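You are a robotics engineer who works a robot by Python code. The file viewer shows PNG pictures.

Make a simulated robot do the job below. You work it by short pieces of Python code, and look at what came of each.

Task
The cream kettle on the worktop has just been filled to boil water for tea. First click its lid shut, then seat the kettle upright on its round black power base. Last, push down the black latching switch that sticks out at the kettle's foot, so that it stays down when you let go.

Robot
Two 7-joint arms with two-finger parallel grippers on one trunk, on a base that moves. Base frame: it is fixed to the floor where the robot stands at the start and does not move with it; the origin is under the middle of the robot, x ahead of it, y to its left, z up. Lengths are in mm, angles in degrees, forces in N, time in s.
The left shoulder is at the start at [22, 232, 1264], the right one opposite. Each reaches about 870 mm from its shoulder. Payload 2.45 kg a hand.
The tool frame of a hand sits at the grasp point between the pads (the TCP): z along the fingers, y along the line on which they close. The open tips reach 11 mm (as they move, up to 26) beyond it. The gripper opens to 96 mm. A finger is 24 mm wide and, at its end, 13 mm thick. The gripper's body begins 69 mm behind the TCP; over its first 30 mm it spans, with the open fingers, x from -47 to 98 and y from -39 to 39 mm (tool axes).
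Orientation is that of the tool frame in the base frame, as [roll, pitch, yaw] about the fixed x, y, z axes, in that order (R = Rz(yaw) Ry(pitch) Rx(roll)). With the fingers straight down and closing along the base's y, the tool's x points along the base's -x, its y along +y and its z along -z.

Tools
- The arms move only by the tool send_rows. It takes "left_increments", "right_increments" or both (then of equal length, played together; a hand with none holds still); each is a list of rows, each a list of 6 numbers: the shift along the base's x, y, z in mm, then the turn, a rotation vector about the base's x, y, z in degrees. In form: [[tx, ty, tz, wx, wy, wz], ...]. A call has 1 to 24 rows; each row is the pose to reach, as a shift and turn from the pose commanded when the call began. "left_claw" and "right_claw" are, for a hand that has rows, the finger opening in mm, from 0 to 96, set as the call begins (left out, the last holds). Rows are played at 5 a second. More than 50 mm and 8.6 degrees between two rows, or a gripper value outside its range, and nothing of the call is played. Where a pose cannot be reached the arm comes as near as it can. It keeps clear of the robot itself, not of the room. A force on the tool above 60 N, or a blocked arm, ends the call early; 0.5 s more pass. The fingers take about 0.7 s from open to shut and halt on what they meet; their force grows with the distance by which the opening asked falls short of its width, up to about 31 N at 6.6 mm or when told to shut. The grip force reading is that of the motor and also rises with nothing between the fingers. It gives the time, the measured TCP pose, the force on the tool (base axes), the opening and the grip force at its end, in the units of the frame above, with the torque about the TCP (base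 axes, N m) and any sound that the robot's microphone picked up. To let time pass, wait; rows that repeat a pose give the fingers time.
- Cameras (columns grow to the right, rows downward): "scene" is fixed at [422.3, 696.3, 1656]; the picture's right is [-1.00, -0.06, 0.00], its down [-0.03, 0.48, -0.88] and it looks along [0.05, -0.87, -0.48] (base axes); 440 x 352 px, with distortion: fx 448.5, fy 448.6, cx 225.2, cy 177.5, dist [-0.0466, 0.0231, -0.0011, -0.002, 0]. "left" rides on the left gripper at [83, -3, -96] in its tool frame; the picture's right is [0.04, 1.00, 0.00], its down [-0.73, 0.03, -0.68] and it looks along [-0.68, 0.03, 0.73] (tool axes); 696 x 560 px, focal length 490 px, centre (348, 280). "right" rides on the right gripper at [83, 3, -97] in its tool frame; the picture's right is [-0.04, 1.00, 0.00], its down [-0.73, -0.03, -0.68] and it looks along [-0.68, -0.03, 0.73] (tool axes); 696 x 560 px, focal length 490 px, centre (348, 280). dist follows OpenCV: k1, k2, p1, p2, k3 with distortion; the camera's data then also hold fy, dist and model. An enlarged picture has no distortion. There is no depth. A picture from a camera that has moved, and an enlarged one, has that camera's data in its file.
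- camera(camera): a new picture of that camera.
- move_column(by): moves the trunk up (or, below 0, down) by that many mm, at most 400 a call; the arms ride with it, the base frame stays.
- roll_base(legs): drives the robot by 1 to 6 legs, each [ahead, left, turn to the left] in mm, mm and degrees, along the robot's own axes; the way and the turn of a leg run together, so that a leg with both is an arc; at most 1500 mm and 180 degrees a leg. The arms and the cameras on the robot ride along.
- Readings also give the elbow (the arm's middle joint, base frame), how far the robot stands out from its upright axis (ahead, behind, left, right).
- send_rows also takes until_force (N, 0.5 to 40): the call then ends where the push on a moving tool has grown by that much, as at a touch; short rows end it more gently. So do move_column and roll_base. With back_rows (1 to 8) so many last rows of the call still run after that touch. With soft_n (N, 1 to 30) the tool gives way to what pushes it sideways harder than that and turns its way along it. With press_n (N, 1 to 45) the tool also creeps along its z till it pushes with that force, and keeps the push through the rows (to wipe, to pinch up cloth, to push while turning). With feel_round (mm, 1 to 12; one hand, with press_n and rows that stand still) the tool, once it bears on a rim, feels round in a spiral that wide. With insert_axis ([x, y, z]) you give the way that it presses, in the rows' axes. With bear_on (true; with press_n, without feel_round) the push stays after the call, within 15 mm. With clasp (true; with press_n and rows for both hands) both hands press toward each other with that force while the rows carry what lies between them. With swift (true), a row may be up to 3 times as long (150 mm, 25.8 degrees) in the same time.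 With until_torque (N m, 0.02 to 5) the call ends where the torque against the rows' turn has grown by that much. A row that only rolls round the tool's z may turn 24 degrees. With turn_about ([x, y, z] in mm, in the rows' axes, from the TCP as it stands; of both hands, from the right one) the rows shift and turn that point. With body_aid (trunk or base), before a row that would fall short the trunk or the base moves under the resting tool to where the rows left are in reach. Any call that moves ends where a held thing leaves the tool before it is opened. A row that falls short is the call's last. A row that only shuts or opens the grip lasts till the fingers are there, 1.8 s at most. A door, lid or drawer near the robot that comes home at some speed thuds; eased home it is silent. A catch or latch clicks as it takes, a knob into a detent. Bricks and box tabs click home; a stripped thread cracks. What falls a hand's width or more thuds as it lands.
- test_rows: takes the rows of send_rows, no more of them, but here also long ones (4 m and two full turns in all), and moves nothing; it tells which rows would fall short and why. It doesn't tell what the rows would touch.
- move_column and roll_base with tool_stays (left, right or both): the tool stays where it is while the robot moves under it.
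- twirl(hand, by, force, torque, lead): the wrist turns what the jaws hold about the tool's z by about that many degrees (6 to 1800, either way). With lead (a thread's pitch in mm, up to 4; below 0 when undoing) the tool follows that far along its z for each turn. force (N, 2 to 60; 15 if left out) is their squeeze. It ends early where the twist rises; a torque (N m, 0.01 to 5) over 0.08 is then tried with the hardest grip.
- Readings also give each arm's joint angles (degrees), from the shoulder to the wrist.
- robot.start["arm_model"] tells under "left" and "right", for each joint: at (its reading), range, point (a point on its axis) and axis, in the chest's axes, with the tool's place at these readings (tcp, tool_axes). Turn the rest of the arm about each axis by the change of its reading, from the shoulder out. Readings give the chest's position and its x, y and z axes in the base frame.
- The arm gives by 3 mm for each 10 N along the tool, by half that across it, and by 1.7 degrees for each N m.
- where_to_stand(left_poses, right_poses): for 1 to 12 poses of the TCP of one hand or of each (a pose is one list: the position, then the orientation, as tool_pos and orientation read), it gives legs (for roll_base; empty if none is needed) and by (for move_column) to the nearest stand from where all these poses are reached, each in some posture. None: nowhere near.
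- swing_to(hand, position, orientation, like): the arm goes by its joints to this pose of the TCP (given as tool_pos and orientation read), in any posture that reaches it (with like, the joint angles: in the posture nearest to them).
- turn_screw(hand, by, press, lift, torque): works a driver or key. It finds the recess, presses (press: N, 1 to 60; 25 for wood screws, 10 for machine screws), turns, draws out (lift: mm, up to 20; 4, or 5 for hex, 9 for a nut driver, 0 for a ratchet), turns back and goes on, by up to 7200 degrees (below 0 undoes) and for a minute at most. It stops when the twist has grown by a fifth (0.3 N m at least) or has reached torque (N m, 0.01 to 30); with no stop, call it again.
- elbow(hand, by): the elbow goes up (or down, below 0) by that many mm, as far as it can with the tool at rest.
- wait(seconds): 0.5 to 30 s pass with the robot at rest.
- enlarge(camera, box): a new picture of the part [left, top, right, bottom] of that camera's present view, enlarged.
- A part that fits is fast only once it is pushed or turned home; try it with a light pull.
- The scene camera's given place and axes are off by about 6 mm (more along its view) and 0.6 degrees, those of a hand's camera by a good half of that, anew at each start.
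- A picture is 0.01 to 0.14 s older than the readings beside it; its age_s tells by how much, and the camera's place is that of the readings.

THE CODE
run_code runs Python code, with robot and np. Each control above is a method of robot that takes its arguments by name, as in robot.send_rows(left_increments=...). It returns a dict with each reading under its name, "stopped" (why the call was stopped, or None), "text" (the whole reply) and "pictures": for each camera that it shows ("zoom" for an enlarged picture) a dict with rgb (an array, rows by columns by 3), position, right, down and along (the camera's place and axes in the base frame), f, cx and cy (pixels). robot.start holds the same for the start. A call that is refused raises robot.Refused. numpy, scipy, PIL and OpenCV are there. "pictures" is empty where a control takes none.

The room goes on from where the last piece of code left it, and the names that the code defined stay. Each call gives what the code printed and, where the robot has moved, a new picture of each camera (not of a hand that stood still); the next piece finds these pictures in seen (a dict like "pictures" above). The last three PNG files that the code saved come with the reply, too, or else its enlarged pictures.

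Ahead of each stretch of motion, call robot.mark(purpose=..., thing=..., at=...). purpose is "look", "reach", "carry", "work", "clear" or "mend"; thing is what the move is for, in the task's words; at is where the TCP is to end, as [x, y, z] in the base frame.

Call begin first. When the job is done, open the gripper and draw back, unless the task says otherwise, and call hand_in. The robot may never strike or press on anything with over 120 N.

Request:
begin()

```text
The code runs in /workdir/runs/start0.
time_s: 0.0
left_tool_pos: [432.7, 133.4, 1324.6]
left_orientation: [180.0, -0.1, -180.0]
left_force: [-0.4, -1.3, -0.6]
left_ft_torque: [-0.03, -0.01, -0.01]
left_finger_gap: 95.9
left_grasp_force: 0.2
left_joint angles: [113.9, 31.9, -75.2, 93.3, -66.8, 114.5, -110.8]
left_elbow: [301.5, 389.1, 1395.0]
right_tool_pos: [316.1, -217.5, 1382.8]
right_orientation: [179.9, -0.1, -180.0]
right_force: [-1.2, -0.6, -0.5]
right_ft_torque: [-0.02, 0.0, -0.01]
right_finger_gap: 95.8
right_grasp_force: 0.1
right_joint angles: [134.8, 49.0, -84.4, 108.1, -47.0, 114.9, -109.4]
right_elbow: [198.9, -469.8, 1439.5]
trunk travel left (down, up): [-431.0, 136.0]
robot x, y, heading: [-0.4, 0.2, 0.1]
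stands out: [481.0, 276.0, 463.0, 542.0]
chest position: [7.0, 0.3, 1263.8]
chest axes: [[0.9999, 0.0, -0.0139], [0.0, 1.0, 0.0006], [0.0139, -0.0006, 0.9999]]
at 0 s; pictures: scene, right, left
```

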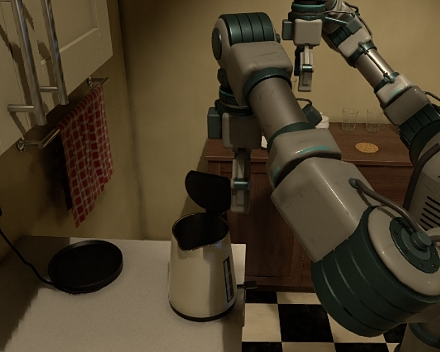

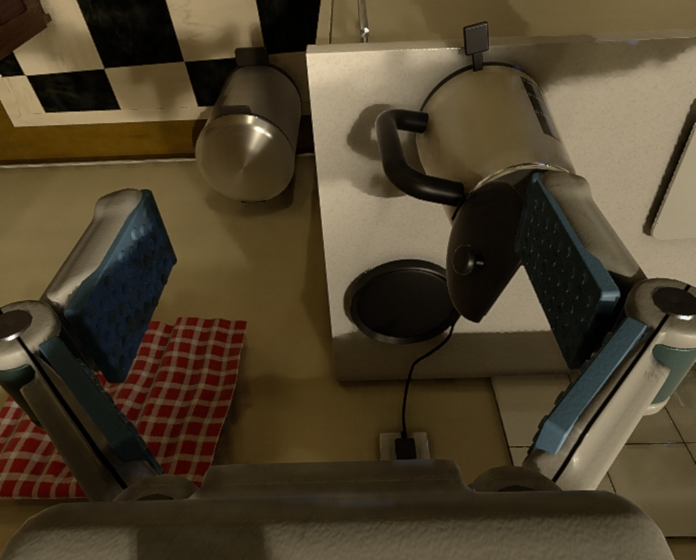

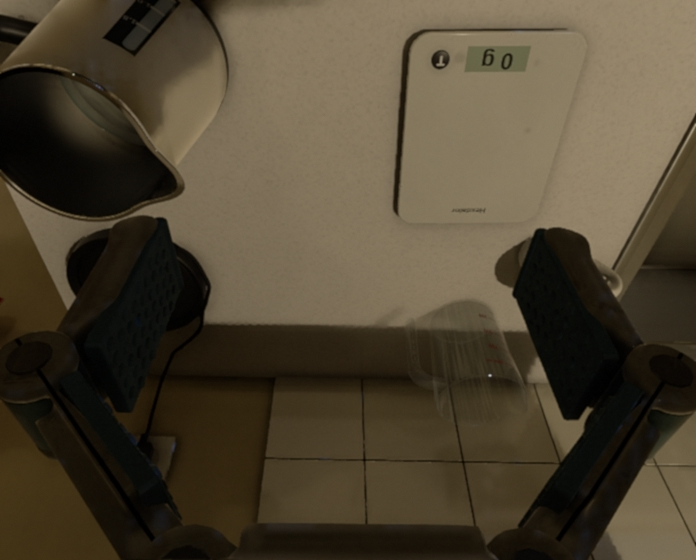

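```python
import json
from PIL import Image
S=robot.start
for k,v in S.items():
    if k not in('pictures','text'): print(k,v)
for k,p in S['pictures'].items():
    print(k,{a:(b if a!='rgb' else b.shape) for a,b in p.items()})
P0=S['pictures']
z1=robot.enlarge(camera='scene',box=[140,160,280,330])
z2=robot.enlarge(camera='right',box=[330,0,630,350])
z3=robot.enlarge(camera='left',box=[0,0,300,350])
for z in (z1,z2,z3):
    print({a:(b if a!='rgb' else b.shape) for a,b in z['pictures']['zoom'].items()})
```

```text
stopped None
time_s 0.0
left_tool_pos [432.7, 133.4, 1324.6]
left_orientation [180.0, -0.1, -180.0]
left_force [-0.4, -1.3, -0.6]
left_ft_torque [-0.03, -0.01, -0.01]
left_finger_gap 95.9
left_grasp_force 0.2
left_joint angles [113.9, 31.9, -75.2, 93.3, -66.8, 114.5, -110.8]
left_elbow [301.5, 389.1, 1395.0]
right_tool_pos [316.1, -217.5, 1382.8]
right_orientation [179.9, -0.1, -180.0]
right_force [-1.2, -0.6, -0.5]
right_ft_torque [-0.02, 0.0, -0.01]
right_finger_gap 95.8
right_grasp_force 0.1
right_joint angles [134.8, 49.0, -84.4, 108.1, -47.0, 114.9, -109.4]
right_elbow [198.9, -469.8, 1439.5]
trunk travel left (down, up) [-431.0, 136.0]
robot x, y, heading [-0.4, 0.2, 0.1]
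stands out [481.0, 276.0, 463.0, 542.0]
chest position [7.0, 0.3, 1263.8]
chest axes [[0.9999, 0.0, -0.0139], [0.0, 1.0, 0.0006], [0.0139, -0.0006, 0.9999]]
arm_model {'left': {'at': [113.9, 31.91, -75.23, 93.3, -66.78, 114.51, -110.8], 'range': [[-66.0, 170.0], [-23.0, 147.0], [-147.0, 147.0], [2.0, 144.0], [-164.0, 164.0], [-115.0, 115.0], [-172.0, 172.0]], 'point': [[15.7, 162.2, 1.1], [15.7, 233.2, 1.1], [95.5, 287.6, 36.7], [292.7, 389.7, 133.3], [349.0, 318.2, 187.3], [417.3, 135.2, 278.1], [418.2, 135.1, 223.1]], 'axis': [[0.0, -1.0, 0.0006], [-0.4082, 0.0006, 0.9129], [-0.775, -0.5288, -0.3462], [0.5177, -0.217, -0.8276], [-0.3172, 0.8496, -0.4213], [0.9343, 0.3562, 0.0148], [-0.0163, 0.0013, 0.9999]], 'slides': [False, False, False, False, False, False, False], 'tcp': [420.7, 134.9, 71.5], 'tool_axes': [[-0.9999, -0.0012, -0.0163], [-0.0012, 1.0, -0.0014], [0.0163, -0.0013, -0.9999]]}, 'right': {'at': [134.79, 48.97, -84.36, 108.07, -47.04, 114.94, -109.4], 'range': [[-66.0, 170.0], [-23.0, 147.0], [-147.0, 147.0], [2.0, 144.0], [-164.0, 164.0], [-115.0, 115.0], [-172.0, 172.0]], 'point': [[15.7, -160.6, 1.3], [15.7, -231.6, 1.4], [63.5, -309.2, 49.2], [189.1, -470.5, 179.1], [236.7, -399.4, 241.4], [300.2, -215.1, 333.2], [301.1, -215.2, 278.2]], 'axis': [[0.0, -1.0, 0.0006], [0.707, -0.0005, -0.7072], [0.4643, -0.754, 0.4646], [-0.756, -0.0641, 0.6514], [0.2946, 0.8554, 0.4261], [-0.943, 0.3325, -0.0156], [0.0163, -0.0005, -0.9999]], 'slides': [False, False, False, False, False, False, False], 'tcp': [303.5, -215.2, 126.6], 'tool_axes': [[-0.9999, 0.0004, -0.0163], [0.0004, 1.0, -0.0005], [0.0163, -0.0005, -0.9999]]}}
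scene {'position': array([ 422.3,  696.3, 1656. ]), 'right': array([-0.9983, -0.0583,  0.    ]), 'down': array([-0.0282,  0.483 , -0.8752]), 'along': array([ 0.051 , -0.8737, -0.4838]), 'f': 448.5, 'cx': 225.2, 'cy': 177.5, 'fy': 448.6, 'dist': array([-0.0466,  0.0231, -0.0011, -0.002 ,  0.    ]), 'model': 'radial', 'age_s': 0.026, 'rgb': (352, 440, 3)}
right {'position': array([ 233.3, -213.8, 1478.9]), 'right': array([0.0407, 0.9992, 0.002 ]), 'down': array([ 0.7338, -0.0312,  0.6787]), 'along': array([ 0.6781, -0.0262, -0.7344]), 'f': 490.2, 'cx': 348.0, 'cy': 280.0, 'age_s': 0.034, 'rgb': (560, 696, 3)}
left {'position': array([ 349. ,  131.4, 1423.9]), 'right': array([-0.0408,  0.9991,  0.    ]), 'down': array([0.7352, 0.0299, 0.6773]), 'along': array([ 0.6767,  0.0276, -0.7358]), 'f': 490.2, 'cx': 348.0, 'cy': 280.0, 'age_s': 0.03, 'rgb': (560, 696, 3)}
{'position': array([ 422.3,  696.3, 1656. ]), 'right': array([-0.9983, -0.0583,  0.    ]), 'down': array([-0.0282,  0.483 , -0.8752]), 'along': array([ 0.051 , -0.8737, -0.4838]), 'f': 919.1, 'cx': 251.0, 'cy': 35.8, 'age_s': 0.026, 'rgb': (351, 440, 3)}
{'position': array([ 233.3, -213.8, 1478.9]), 'right': array([0.0407, 0.9992, 0.002 ]), 'down': array([ 0.7338, -0.0312,  0.6787]), 'along': array([ 0.6781, -0.0262, -0.7344]), 'f': 784.3, 'cx': 139.2, 'cy': 448.0, 'age_s': 0.034, 'rgb': (560, 696, 3)}
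{'position': array([ 349. ,  131.4, 1423.9]), 'right': array([-0.0408,  0.9991,  0.    ]), 'down': array([0.7352, 0.0299, 0.6773]), 'along': array([ 0.6767,  0.0276, -0.7358]), 'f': 784.3, 'cx': 556.8, 'cy': 448.0, 'age_s': 0.03, 'rgb': (560, 696, 3)}
at 0 s; pictures: 002_zoom.png, 003_zoom.png, 004_zoom.png
```

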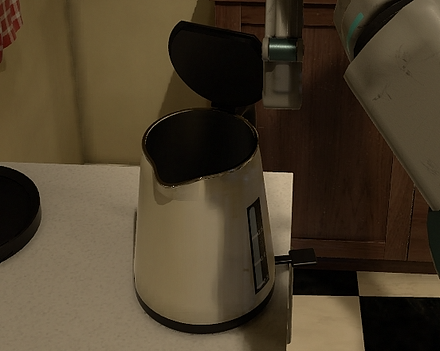

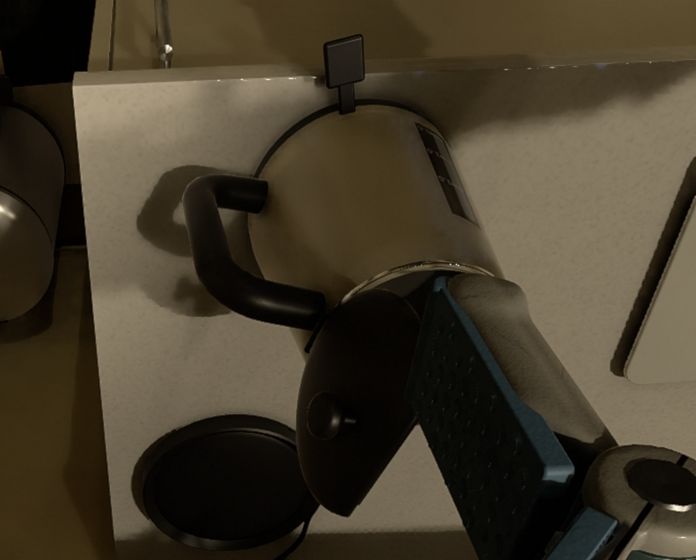

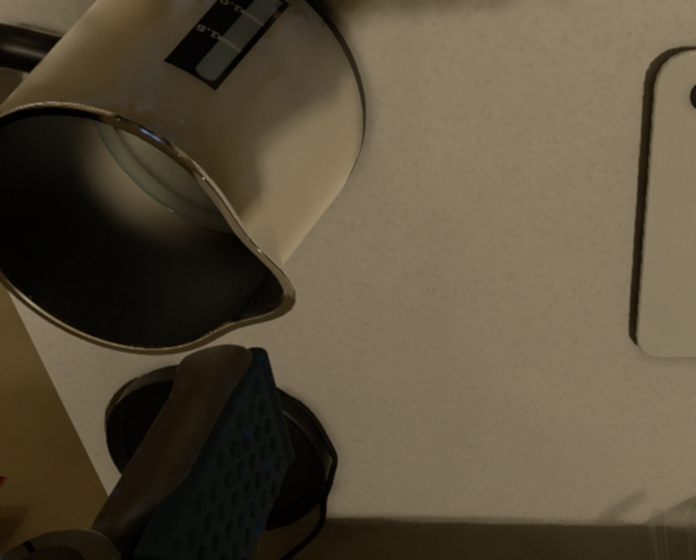

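```python
import cv2
def ray(p,u,v):
    f=p['f']; fy=p.get('fy',f)
    if 'dist' in p and p['dist'] is not None:
        K=np.array([[f,0,p['cx']],[0,fy,p['cy']],[0,0,1.]])
        x,y=cv2.undistortPoints(np.array([[[u,v]]],float),K,np.array(p['dist'],float))[0,0]
    else: x,y=(u-p['cx'])/f,(v-p['cy'])/fy
    d=np.array(p['along'])+x*np.array(p['right'])+y*np.array(p['down'])
    return np.array(p['position'],float),d/np.linalg.norm(d)
def tri(*obs):
    A=np.zeros((3,3));b=np.zeros(3);R=[]
    for p,u,v in obs:
        o,d=ray(p,u,v);M=np.eye(3)-np.outer(d,d);A+=M;b+=M@o;R.append((o,M))
    X=np.linalg.solve(A,b)
    return X.round(1),[round(float(np.linalg.norm(M@(X-o))),1) for o,M in R]
def atz(p,u,v,z):
    o,d=ray(p,u,v);return (o+d*(z-o[2])/d[2]).round(1)
def proj(p,X):
    X=np.atleast_2d(X)-p['position']
    c=np.stack([X@p['right'],X@p['down'],X@p['along']],1)
    x=c[:,0]/c[:,2];y=c[:,1]/c[:,2]
    if 'dist' in p and p['dist'] is not None:
        k1,k2,p1,p2,k3=p['dist'];r2=x*x+y*y;g=1+k1*r2+k2*r2*r2+k3*r2**3
        x,y=x*g+2*p1*x*y+p2*(r2+2*x*x),y*g+p1*(r2+2*y*y)+2*p2*x*y
    return np.stack([p['f']*x+p['cx'],p.get('fy',p['f'])*y+p['cy']],1)
def zoom(cam,box):
    return robot.enlarge(camera=cam,box=box)['pictures']['zoom']
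def save(p,name,gamma=0.6,scale=1,pts=None,grid=0):
    im=(255*(p['rgb']/255.)**gamma).astype(np.uint8)
    im=cv2.resize(im,None,fx=scale,fy=scale,interpolation=cv2.INTER_CUBIC)
    im=np.ascontiguousarray(im)
    if grid:
        h,w=p['rgb'].shape[:2]
        for x in range(0,w,grid):
            cv2.line(im,(int(x*scale),0),(int(x*scale),8),(0,255,255),1);cv2.putText(im,str(x),(int(x*scale)+2,20),0,0.35,(0,255,255))
        for y in range(0,h,grid):
            cv2.line(im,(0,int(y*scale)),(8,int(y*scale)),(0,255,255),1);cv2.putText(im,str(y),(10,int(y*scale)+4),0,0.35,(0,255,255))
    if pts is not None:
        cols=[(255,0,0),(0,255,0),(0,200,255),(255,255,0),(255,0,255),(255,128,0)]
        for i,X in enumerate(pts):
            for u,v in proj(p,X):
                if abs(u)<5000 and abs(v)<5000: cv2.circle(im,(int(round((u+.5)*scale-.5)),int(round((v+.5)*scale-.5))),1,cols[i%6],-1)
    Image.fromarray(im).save(name)
Z1=z1['pictures']['zoom'];Z2=z2['pictures']['zoom'];Z3=z3['pictures']['zoom']
Zs=zoom('scene',[160,160,270,260]); save(Zs,'a.png',scale=2,grid=50)
Zr=zoom('right',[370,90,570,330]); save(Zr,'b.png',scale=1.5,grid=50)
Zb=zoom('scene',[30,215,140,305]); save(Zb,'c.png',scale=2,grid=50)
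```

```text
at 0 s; pictures: a.png, b.png, c.png
```

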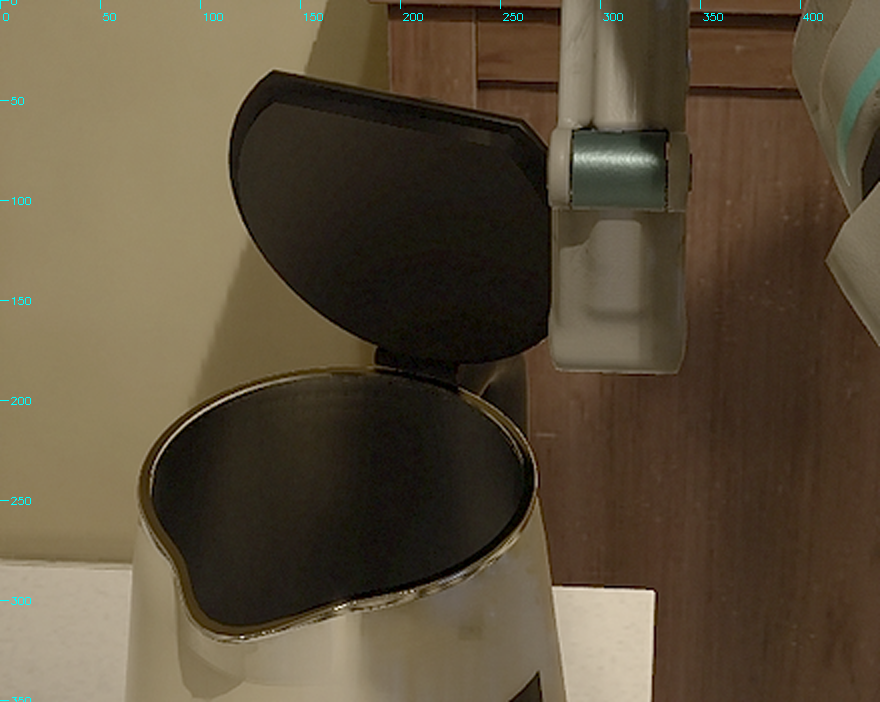

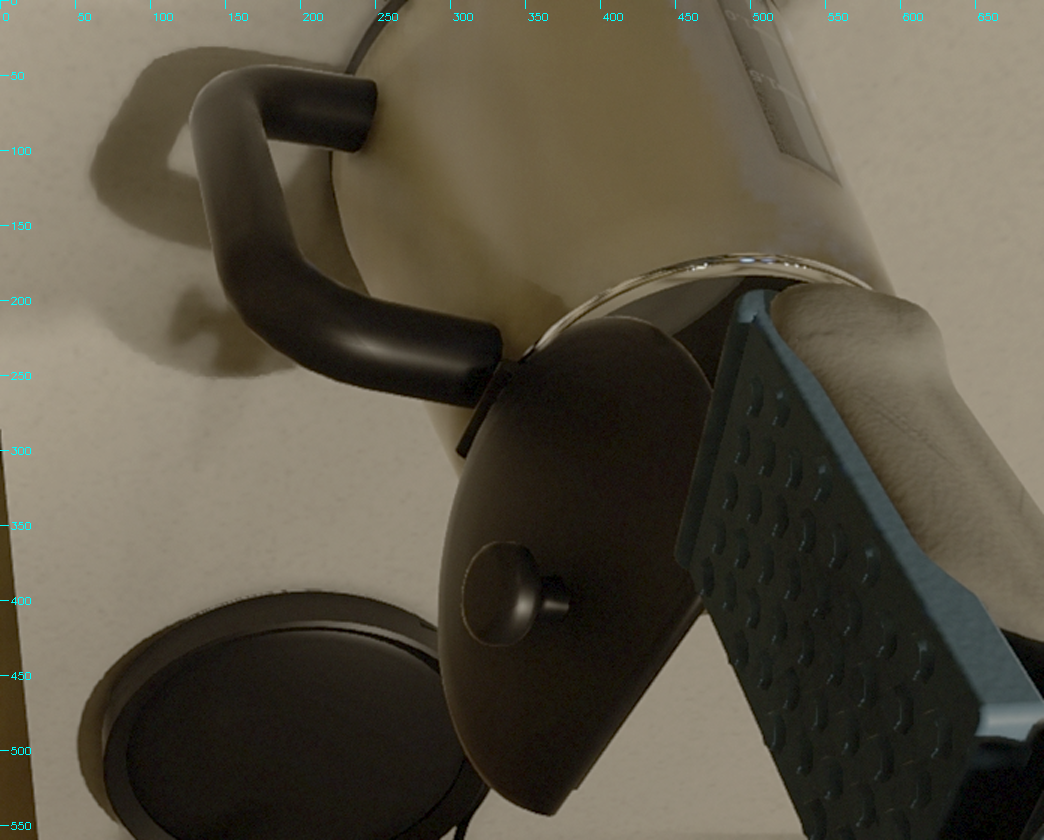

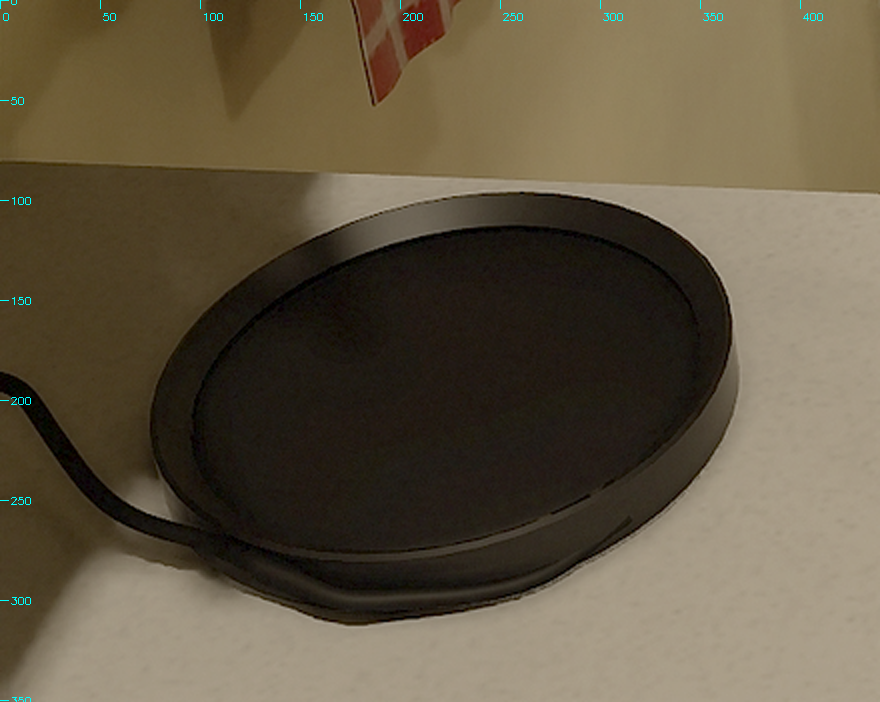

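```python
print('corner',tri((Z1,293,173),(Z2,75,85)))
print('switch',tri((Z1,302,255),(Z2,344,62)))
print('spout',tri((Zs,112,319),(Z3,293,300)))
print('lid corner',tri((Zs,137,36),(Zr,367,543)))
print('hinge +x end',tri((Zs,188,178),(Zr,307,302)))
print('hinge -x end',tri((Zs,228,188),(Zr,339,241)))
Zsw=zoom('scene',[215,255,275,315]); save(Zsw,'a.png',scale=2,grid=50)
Zrw=zoom('right',[410,10,560,130]); save(Zrw,'b.png',scale=1.5,grid=50)
Zrb=zoom('right',[330,240,480,360]); save(Zrb,'c.png',scale=1.5,grid=50)
```

```text
corner (array([ 418.4, -265.4,  918.4]), [5.8, 5.8])
switch (array([405. , -88.6, 939.7]), [6.2, 6.2])
spout (array([ 540.9,   22. , 1120.9]), [1.5, 1.5])
lid corner (array([ 537. , -121. , 1213.8]), [5.4, 5.4])
hinge +x end (array([ 508.7, -128.6, 1110. ]), [5.5, 5.5])
hinge -x end (array([ 482. , -119.3, 1109.4]), [6.2, 6.2])
at 0 s; pictures: a.png, b.png, c.png
```

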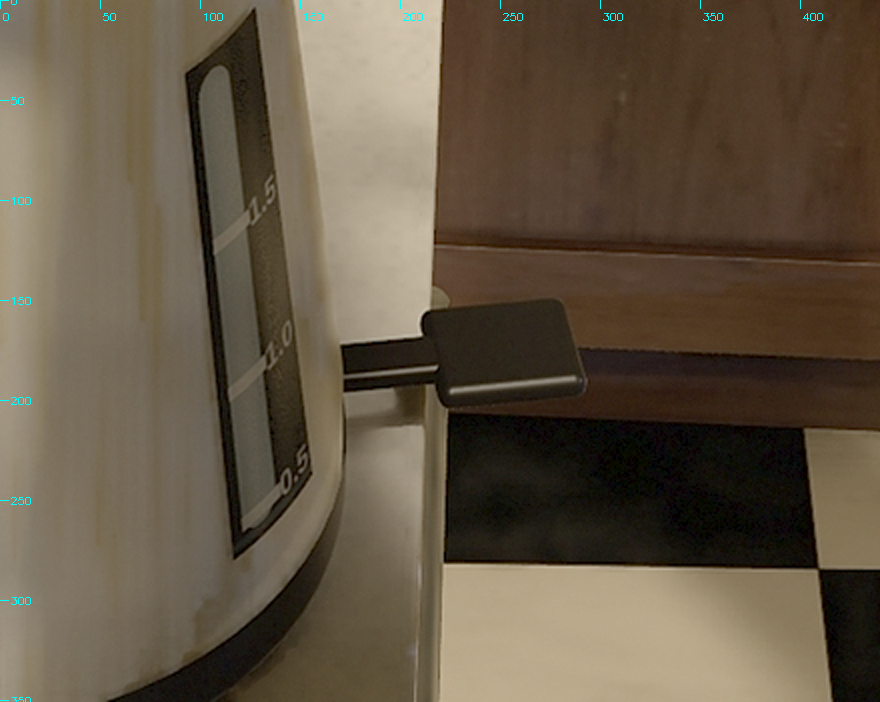

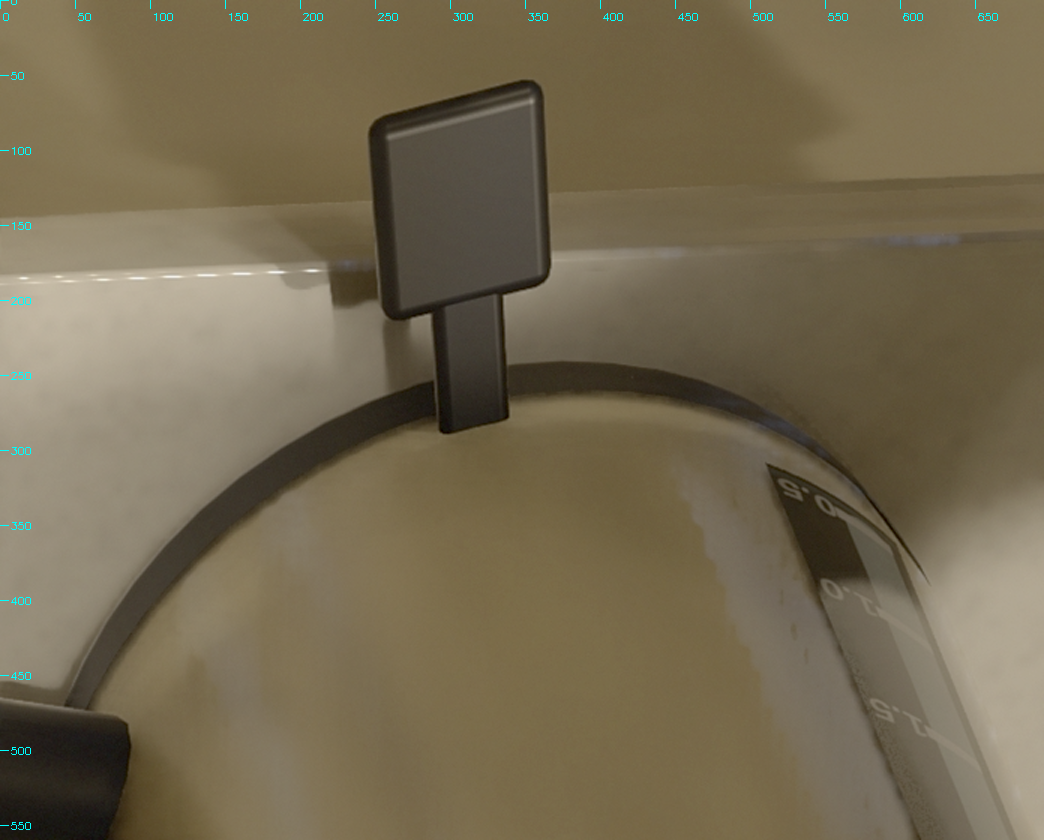

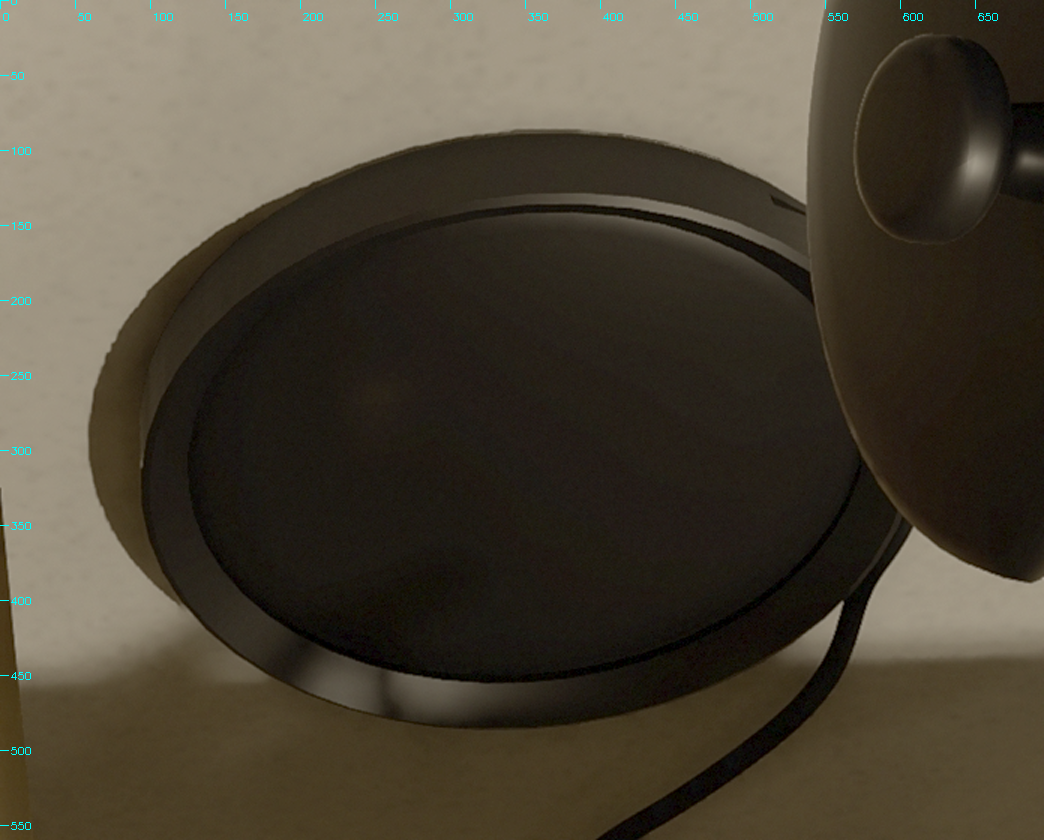

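```python
FR1=zoom('right',[0,170,260,400]);FR2=zoom('right',[436,160,696,390])
FL1=zoom('left',[0,200,260,430]);FL2=zoom('left',[436,210,696,440])
save(FR1,'t1.png',0.5,1,grid=50);save(FR2,'t2.png',0.5,1,grid=50);save(FL1,'t3.png',0.4,1,grid=50);save(FL2,'t4.png',0.4,1,grid=50)
def cat(names,out):
    Image.fromarray(np.concatenate([np.array(Image.open(n)) for n in names],1)).save(out)
FS1=zoom('scene',[205,140,285,220]);FS2=zoom('scene',[275,35,345,100])
save(FS1,'t5.png',0.6,1.6,grid=50);save(FS2,'t6.png',0.6,1.6,grid=50)
cat(['t1.png','t2.png'],'a.png');cat(['t3.png','t4.png'],'b.png');cat(['t5.png','t6.png'],'c.png')
```

```text
at 0 s; pictures: a.png, b.png, c.png
```

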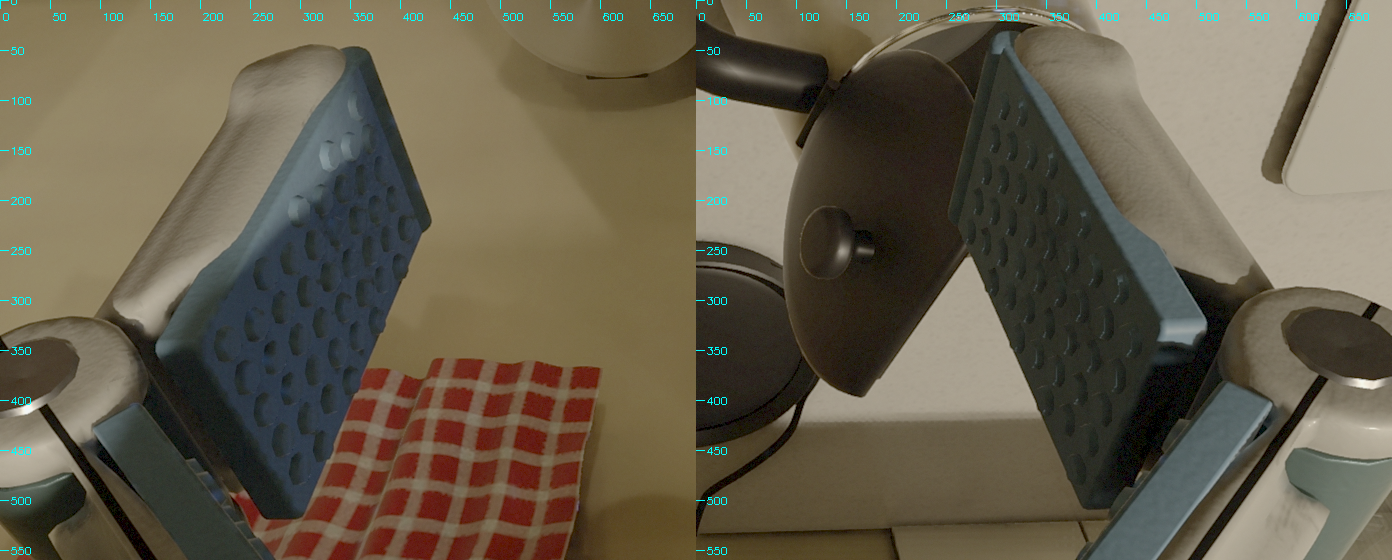

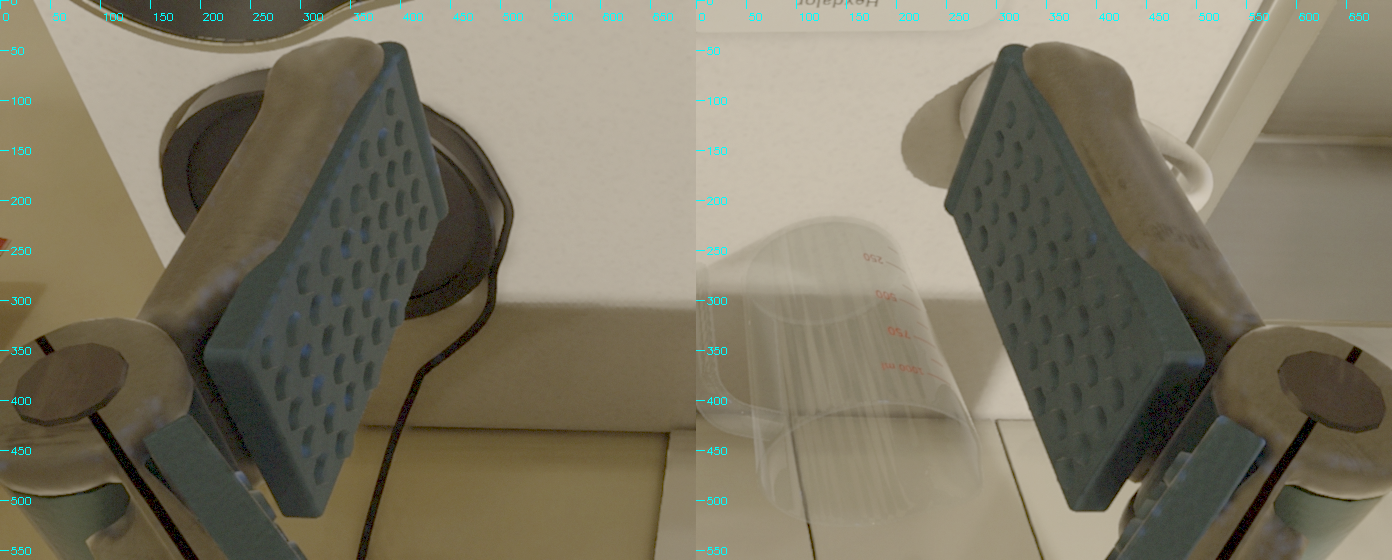

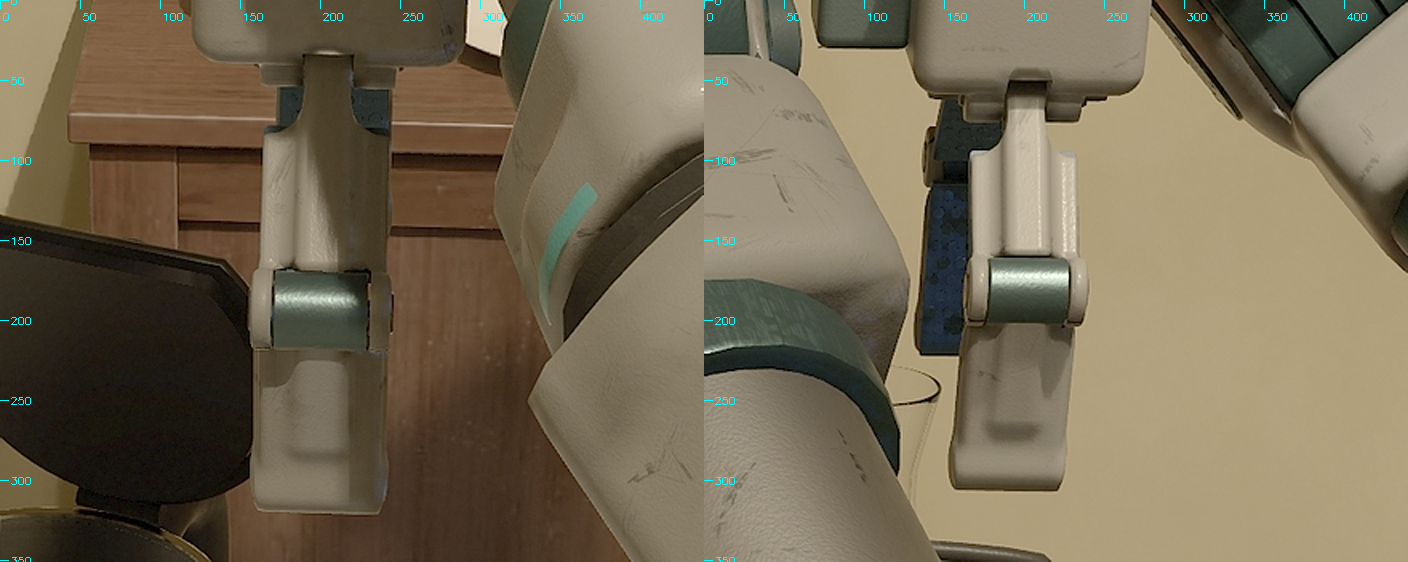

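```python
from scipy.spatial.transform import Rotation as Rot
from scipy.optimize import least_squares
def Rm(o): return Rot.from_euler('xyz',o,degrees=True).as_matrix()
def corr(p,c):
    # c: 3 shifts (cam axes, mm), 3 rotations (cam axes, deg)
    A=np.stack([p['right'],p['down'],p['along']],1)
    q=dict(p);q['position']=np.array(p['position'])+A@c[:3]
    B=A@Rot.from_rotvec(np.radians(c[3:6])).as_matrix()
    q['right'],q['down'],q['along']=B[:,0],B[:,1],B[:,2];return q
for p in (Z1,Zs,Zb,Zsw,FS1,FS2,P0['scene']): p['cam']=0
for p in (Z2,Zr,Zrw,Zrb,FR1,FR2,P0['right']): p['cam']=1
for p in (Z3,FL1,FL2,P0['left']): p['cam']=2
TR=(np.array(S['right_tool_pos']),Rm(S['right_orientation']));TL=(np.array(S['left_tool_pos']),Rm(S['left_orientation']))
fing={'A':[(362,49),(303,33),(402,45),(309,47)],'B':[(431,224),(253,215),(448,212),(249,207)],'C':[(303,517),(389,507),(320,516),(377,510)],
'D':[(157,346),(510,325),(205,350),(507,358)],'F':[(138,403),(532,383),(186,418),(526,416)],'G':[(95,426),(575,402),(145,439),(569,441)]}
f0={'A':[11,48,11],'B':[-11,48,11],'C':[-11,48,-26],'D':[11,54,-26],'F':[11,50,-40],'G':[11,54,-40]}
def sc(p,s,L): return [(p,(u+.5)/s-.5,(v+.5)/s-.5) for u,v in L]
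pts={'corner':[(Z1,293,173),(Z2,75,85)],
'sw':sc(Zsw,2,[(504,345)])+sc(Zrw,1.5,[(464,205)]),
'spout':[(Zs,112,319),(Z3,293,300)],
'lidc':[(Zs,137,36),(Zr,367,543)],
'h1':[(Zs,188,178),(Zr,307,302)],
'towel':[(FL1,8,240),(FR1,600,368),(Zb,187,52)],
'tile':[(FL1,670,432),(P0['right'],491,377)]}
circ={'btop':sc(Zb,2,[(530,192),(620,205),(700,252),(731,320),(400,207),(300,245),(200,320),(151,415),(390,561),(500,543),(600,497)])+sc(Zrb,1.5,[(500,729),(400,719),(300,692),(200,625),(143,480),(600,721),(700,692),(800,637),(560,193),(650,197),(750,223),(450,201)])+sc(FL1,1,[(163,170),(175,215),(420,317),(460,300),(488,250)]),
'bin':sc(Zb,2,[(520,227),(620,243),(698,325),(400,245),(300,287),(192,420)])+sc(Zrb,1.5,[(500,681),(400,670),(300,635),(189,460),(600,672),(700,638),(800,570)]),
'bbot':sc(Zrb,1.5,[(550,129),(450,140),(350,168),(650,139),(750,177)])+sc(Zb,2,[(700,475),(650,525)]),
'rim':sc(Z3,1,[(50,102),(100,110),(150,128),(150,353),(100,344),(50,320),(10,288)])+sc(Zs,2,[(139,490),(160,435),(220,392),(300,370),(360,367),(500,412),(538,480),(500,555)])+sc(Zr,1.5,[(750,253),(650,271),(570,313),(830,268)]),
'foot':sc(Zrw,1.5,[(560,361),(400,388),(300,437),(200,517),(130,597),(66,703),(700,381),(800,437),(880,510)])+sc(Zsw,2,[(342,480),(310,585),(270,645),(220,695)])+sc(Z3,1,[(366,110),(355,60),(330,15)])+sc(Z1,1,[(205,334),(170,328),(240,325)])}
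names=list(pts);fn=list(fing)
x0=np.concatenate([np.zeros(18),[915,510,-60,78,1110,62,770,-150,85,935,73,928,85],np.concatenate([tri(*pts[n])[0] for n in names]),np.concatenate([f0[n] for n in fn])]).astype(float)
def res(x,verb=False):
    C=x[:18].reshape(3,6);zt,kx,ky,rf,zr,rr,bx,by,rb,zb,ri,zi,rbb=x[18:31]
    X=x[31:31+3*len(names)].reshape(-1,3);F=x[31+3*len(names):].reshape(-1,3)
    r=list(C[0]/[4,4,8,.4,.4,.4])+list(C[1]/[2.5,2.5,3,.3,.3,.3])+list(C[2]/[2.5,2.5,3,.3,.3,.3])
    cache={}
    def cp(p):
        if id(p) not in cache: cache[id(p)]=corr(p,C[p['cam']])
        return cache[id(p)]
    def e(p,Xw,u,v,s=0.6): return list((proj(cp(p),Xw)[0]-[u,v])*470/p['f']/s)
    for n,Xi in zip(names,X):
        for p,u,v in pts[n]:
            ee=e(p,Xi,u,v,0.7);r+=ee
            if verb: print(n,np.round(ee,1))
    for n,Fi in zip(fn,F):
        for (u,v),p,T,s in zip(fing[n],(FR1,FR2,FL1,FL2),(TR,TR,TL,TL),(-1,1,-1,1)):
            ee=e(p,T[0]+T[1]@(Fi*[1,s,1]),u,v,1.0);r+=ee
            if verb: print(n,np.round(ee,1))
    r+=[(F[0][0]+F[1][0])/.7,(F[0][2]-F[1][2])/1,(F[0][2]-11)/1.,(F[1][1]-48.5)/.7,(F[0][0]-11)/1.5,(F[2][1]-48.5)/1]
    for ee in (e(FS1,TL[0]+TL[1]@[0,58,10],198.5,320.5,1),e(FS2,TR[0]+TR[1]@[0,57,10.5],189.7,306.3,.7),e(FS2,TR[0]+TR[1]@[-11,-48,11],134,221,.8)):
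        r+=ee
        if verb: print('sf',np.round(ee,1))
    for n,(cx,cy,z,R) in dict(btop=(bx,by,zb,rb),bin=(bx,by,zi,ri),bbot=(bx,by,zt,rbb),rim=(kx,ky,zr,rr),foot=(kx,ky,zt,rf)).items():
        ee=[]
        for p,u,v in circ[n]:
            o,d=ray(cp(p),u,v);Q=o+d*(z-o[2])/d[2];ee.append((np.hypot(Q[0]-cx,Q[1]-cy)-R)/1.0)
        r+=ee
        if verb: print(n,np.round(ee,1))
    r.append((rbb-rb)/1.0)
    return np.array(r)
sol=least_squares(res,x0,loss='soft_l1');x=sol.x
res(x,True)
np.set_printoptions(suppress=True,linewidth=150)
CC=x[:18].reshape(3,6);print(CC.round(2))
sd=np.sqrt(np.diag(np.linalg.inv(sol.jac.T@sol.jac)))
for n,a,b in zip('zt,kx,ky,rf,zr,rr,bx,by,rb,zb,ri,zi,rbb'.split(','),x[18:31],sd[18:31]): print(n,round(a,1),round(b,1))
for n,a in zip(names+fn,x[31:].reshape(-1,3)): print(n,a.round(1))
```

```text
corner [0. 0.]
corner [-0.  0.]
sw [-0.2 -0.1]
sw [ 0.  -0.1]
spout [-1.1 -1.1]
spout [ 0.2 -0.4]
lidc [-0.4 -0.5]
lidc [ 0.1 -0.3]
h1 [-0.4 -0.3]
h1 [ 0.1 -0.2]
towel [ 0.5 -0.6]
towel [-0.3  0.5]
towel [ 0.2 -0.7]
tile [ 0.  -0.3]
tile [-0.   0.3]
A [ 0.6 -0.1]
A [-0.4  0.6]
A [-0.3 -0.3]
A [ 0.9 -0.2]
B [ 0.4 -0.5]
B [0.5 0.7]
B [-0.1 -0.4]
B [-0.1 -0. ]
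C [-1.2 -0.5]
C [-0.1  0.2]
C [0.5 0. ]
C [-0.4  0.3]
D [ 0.5 -0.1]
D [ 0.3 -0.4]
D [-0.1  1.2]
D [ 0.1 -0.3]
F [-0.1  0.5]
F [-0.2 -0.1]
F [ 0.1 -1.4]
F [0.2 0.6]
G [-0.4 -0. ]
G [0.1 0.1]
G [ 0.  -0.4]
G [-0.5  0.3]
sf [-0.1 -0.2]
sf [-1. -1.]
sf [-0.  0.]
btop [ 0.1  0.5 -0.2 -0.6  0.3  0.  -0.4  0.3  0.2  0.6 -1.2 -0.2 -0.6  0.7
  0.8 -0.2  0.4  0.1 -0.1 -0.5  0.3  0.8  0.6 -0.4 -0.9  0.2 -0.2 -4.3]
bin [-0.   1.  -0.4 -1.1 -0.6  0.1 -0.1 -0.2  0.5 -0.3  0.5  0.2  0.2]
bbot [ 0.3  0.1  0.6 -0.1 -1.7 -0.1  0.8]
rim [-0.4 -0.7  0.7 -0.5 -0.2 -0.5 -0.8 -0.3  0.5  0.9  0.6  0.5 -0.2 -0.4
  0.8  0.1  0.4  0.4 -0.6]
foot [ 0.2  0.4  0.  -0.7 -0.7  0.4  0.4 -0.1  1.1  0.7 -1.1 -0.9 -0.  -0.
 -0.3  0.3  0.5  0.2 -0.7]
[[-2.98  0.3  -7.46 -0.52  0.16  0.06]
 [ 1.11  4.75  1.08 -0.16 -0.05  0.32]
 [-2.52 -5.95  0.23  0.18  0.05  0.23]]
zt 908.3 3.3
kx 518.9 1.5
ky -60.9 0.9
rf 77.8 0.6
zr 1102.4 1.7
rr 60.2 0.4
bx 819.8 3.5
by -142.0 1.7
rb 90.5 0.6
zb 928.2 3.4
ri 79.7 0.8
zi 921.5 3.6
rbb 90.9 1.1
corner [ 422.8 -263.2  907. ]
sw [409.3 -82.2 931. ]
spout [ 544.7   14.7 1103.3]
lidc [ 542.  -118.2 1210.6]
h1 [ 514.2 -125.  1104.8]
towel [ 973.4 -451.5  802.6]
tile [1038.1   32.4  912.4]
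A [11.9 49.1 10. ]
B [-12.   48.5   9.4]
C [-10.7  49.6 -33.3]
D [ 10.7  54.  -31.7]
F [ 10.3  53.2 -37.7]
G [ 11.6  54.6 -40.8]
at 0 s; pictures: none, as the robot has not moved
```

```python
def cp(p,cam=None):
    if cam is not None: p['cam']={'scene':0,'right':1,'left':2}[cam]
    return corr(p,CC[p['cam']])
K=np.array([518.9,-60.9,908.3]);ang=np.radians(71.2)
es=np.array([np.cos(ang),np.sin(ang),0]);en=np.array([np.sin(ang),-np.cos(ang),0]);ez=np.array([0,0,1.])
def onpl(p,u,v,off=0):
    o,d=ray(cp(p),u,v);t=((K-o)@en+off)/(d@en);Q=o+t*d
    return np.array([(Q-K)@es,(Q-K)@en,Q[2]]).round(1),round(t)
print('handle')
for p,u,v in sc(Zr,1.5,[(495,368),(400,352),(330,332),(275,290),(255,240),(235,160),(228,115),(260,100),(320,108),(370,115)]): print(onpl(p,u,v))
print('f',Zr['f'], 'width px',82/1.5)
print('knob')
for p,u,v in sc(Zr,1.5,[(492,592),(502,594),(565,603)]): print(onpl(p,u,v))
def loc(Q): Q=np.array(Q)-K; return np.array([Q@es,Q@en,Q[2]+K[2]]).round(1)
print('lidc',loc([542,-118.2,1210.6]),'h1',loc([514.2,-125,1104.8]))
print('lid other corner',onpl(Zs,262,60,-40.3))
print('hinge',onpl(Zr,307,302,15),onpl(Zr,339,241,-15))
Zc=zoom('scene',[0,0,200,200]);Zc['cam']=0;save(Zc,'a.png',scale=2,grid=50)
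save(P0['scene'],'b.png',scale=2.5,grid=50)
```

```text
handle
(array([ -56. ,    0. , 1084.9]), 486)
(array([ -84.6,    0. , 1089.3]), 473)
(array([-104.5,    0. , 1088.2]), 468)
(array([-118.7,    0. , 1073.4]), 477)
(array([-122.5,    0. , 1048.3]), 497)
(array([-125.2,    0. , 1001.6]), 538)
(array([-125.4,    0. ,  971.4]), 565)
(array([-113.4,    0. ,  953.5]), 584)
(array([-92. ,   0. , 946.5]), 595)
(array([-73.6,  -0. , 940.9]), 604)
f 1143.7 width px 54.666666666666664
knob
(array([ -76. ,    0. , 1185.2]), 400)
(array([ -73.5,    0. , 1185.1]), 401)
(array([ -57.3,    0. , 1183.1]), 409)
lidc [ -46.8   40.3 1210.6] h1 [ -62.2   16.2 1104.8]
lid other corner (array([ -48.6,  -40.3, 1209.4]), 916)
hinge (array([ -63.2,   15. , 1107. ]), 473) (array([ -63.5,  -15. , 1107.3]), 458)
at 0 s; pictures: a.png, b.png
```

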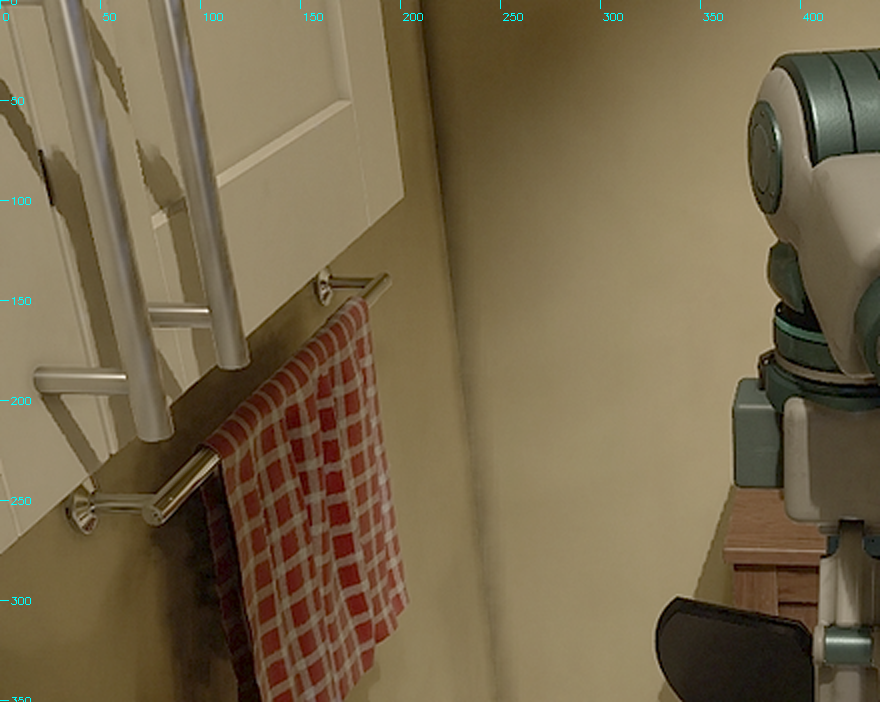

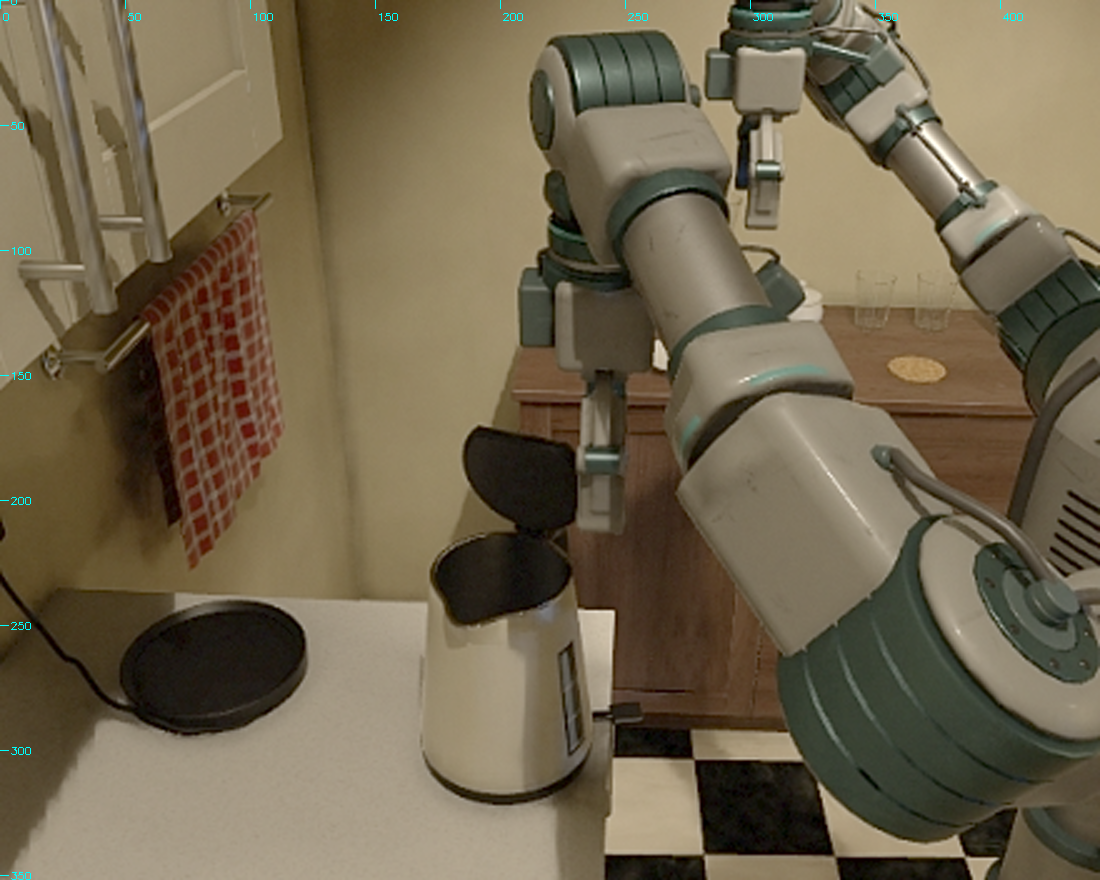

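```python
Zw=zoom('left',[30,60,170,190]);Zw['cam']=2;save(Zw,'a.png',0.5,1.5,grid=50)
for u,v in [(99,135),(130,178),(180,215),(120,140),(160,178),(200,202)]:
    o,d=ray(cp(Z3),u,v)
    for z in np.arange(1100,900,-1.):
        Q=o+d*(z-o[2])/d[2];R=76-(z-920)/182*18
        if np.hypot(*(Q-K)[:2])>R and z<1060: print(u,v,'wall at z',z);break
o,d=ray(cp(Zc),202,98)
for xx in (660,680,700,720,740): print('cupboard corner',(o+d*(xx-o[0])/d[0]).round())
for uv in ((117,183),(78,220),(0,277)):
    o,d=ray(cp(Zc),*uv)
    print([ (o+d*(xx-o[0])/d[0]).round() for xx in (640,660,680,700)])
# gripper outline from the scene picture (right hand)
def ony(p,u,v,T,y):
    o,d=ray(cp(p),u,v);o=T[1].T@(o-T[0]);d=T[1].T@d;return (o+d*(y-o[1])/d[1]).round(1)
for n,u,v,y in [('body',912,85,36),('body',1145,85,36),('teal',818,47,20),('teal',906,47,20),('brk',950,122,25),('pin',968,290,62)]:
    print(n,ony(FS2,(u-704)/1.6,v/1.6,TR,y))
Zg=zoom('scene',[265,0,365,95]);Zg['cam']=0;save(Zg,'b.png',0.6,2,grid=50)
Zg2=zoom('scene',[190,60,320,220]);Zg2['cam']=0;save(Zg2,'c.png',0.6,2,grid=50)
```

```text
99 135 wall at z 953.0
130 178 wall at z 952.0
180 215 wall at z 952.0
120 140 wall at z 932.0
160 178 wall at z 926.0
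200 202 wall at z 923.0
cupboard corner [ 660.  -56. 1465.]
cupboard corner [ 680. -121. 1448.]
cupboard corner [ 700. -186. 1432.]
cupboard corner [ 720. -250. 1415.]
cupboard corner [ 740. -315. 1399.]
[array([ 640.,  218., 1478.]), array([ 660.,  173., 1461.]), array([ 680.,  128., 1444.]), array([ 700.,   83., 1427.])]
[array([ 640.,  282., 1478.]), array([ 660.,  242., 1461.]), array([ 680.,  203., 1444.]), array([ 700.,  164., 1427.])]
[array([ 640.,  372., 1485.]), array([ 660.,  341., 1469.]), array([ 680.,  310., 1452.]), array([ 700.,  279., 1436.])]
body [-25.4  36.  -75.5]
body [ 26.8  36.  -76.1]
teal [-46.   20.  -80.3]
teal [-25.9  20.  -80.5]
brk [-15.1  25.  -64.8]
pin [-12.   62.  -36.2]
at 0 s; pictures: a.png, b.png, c.png
```

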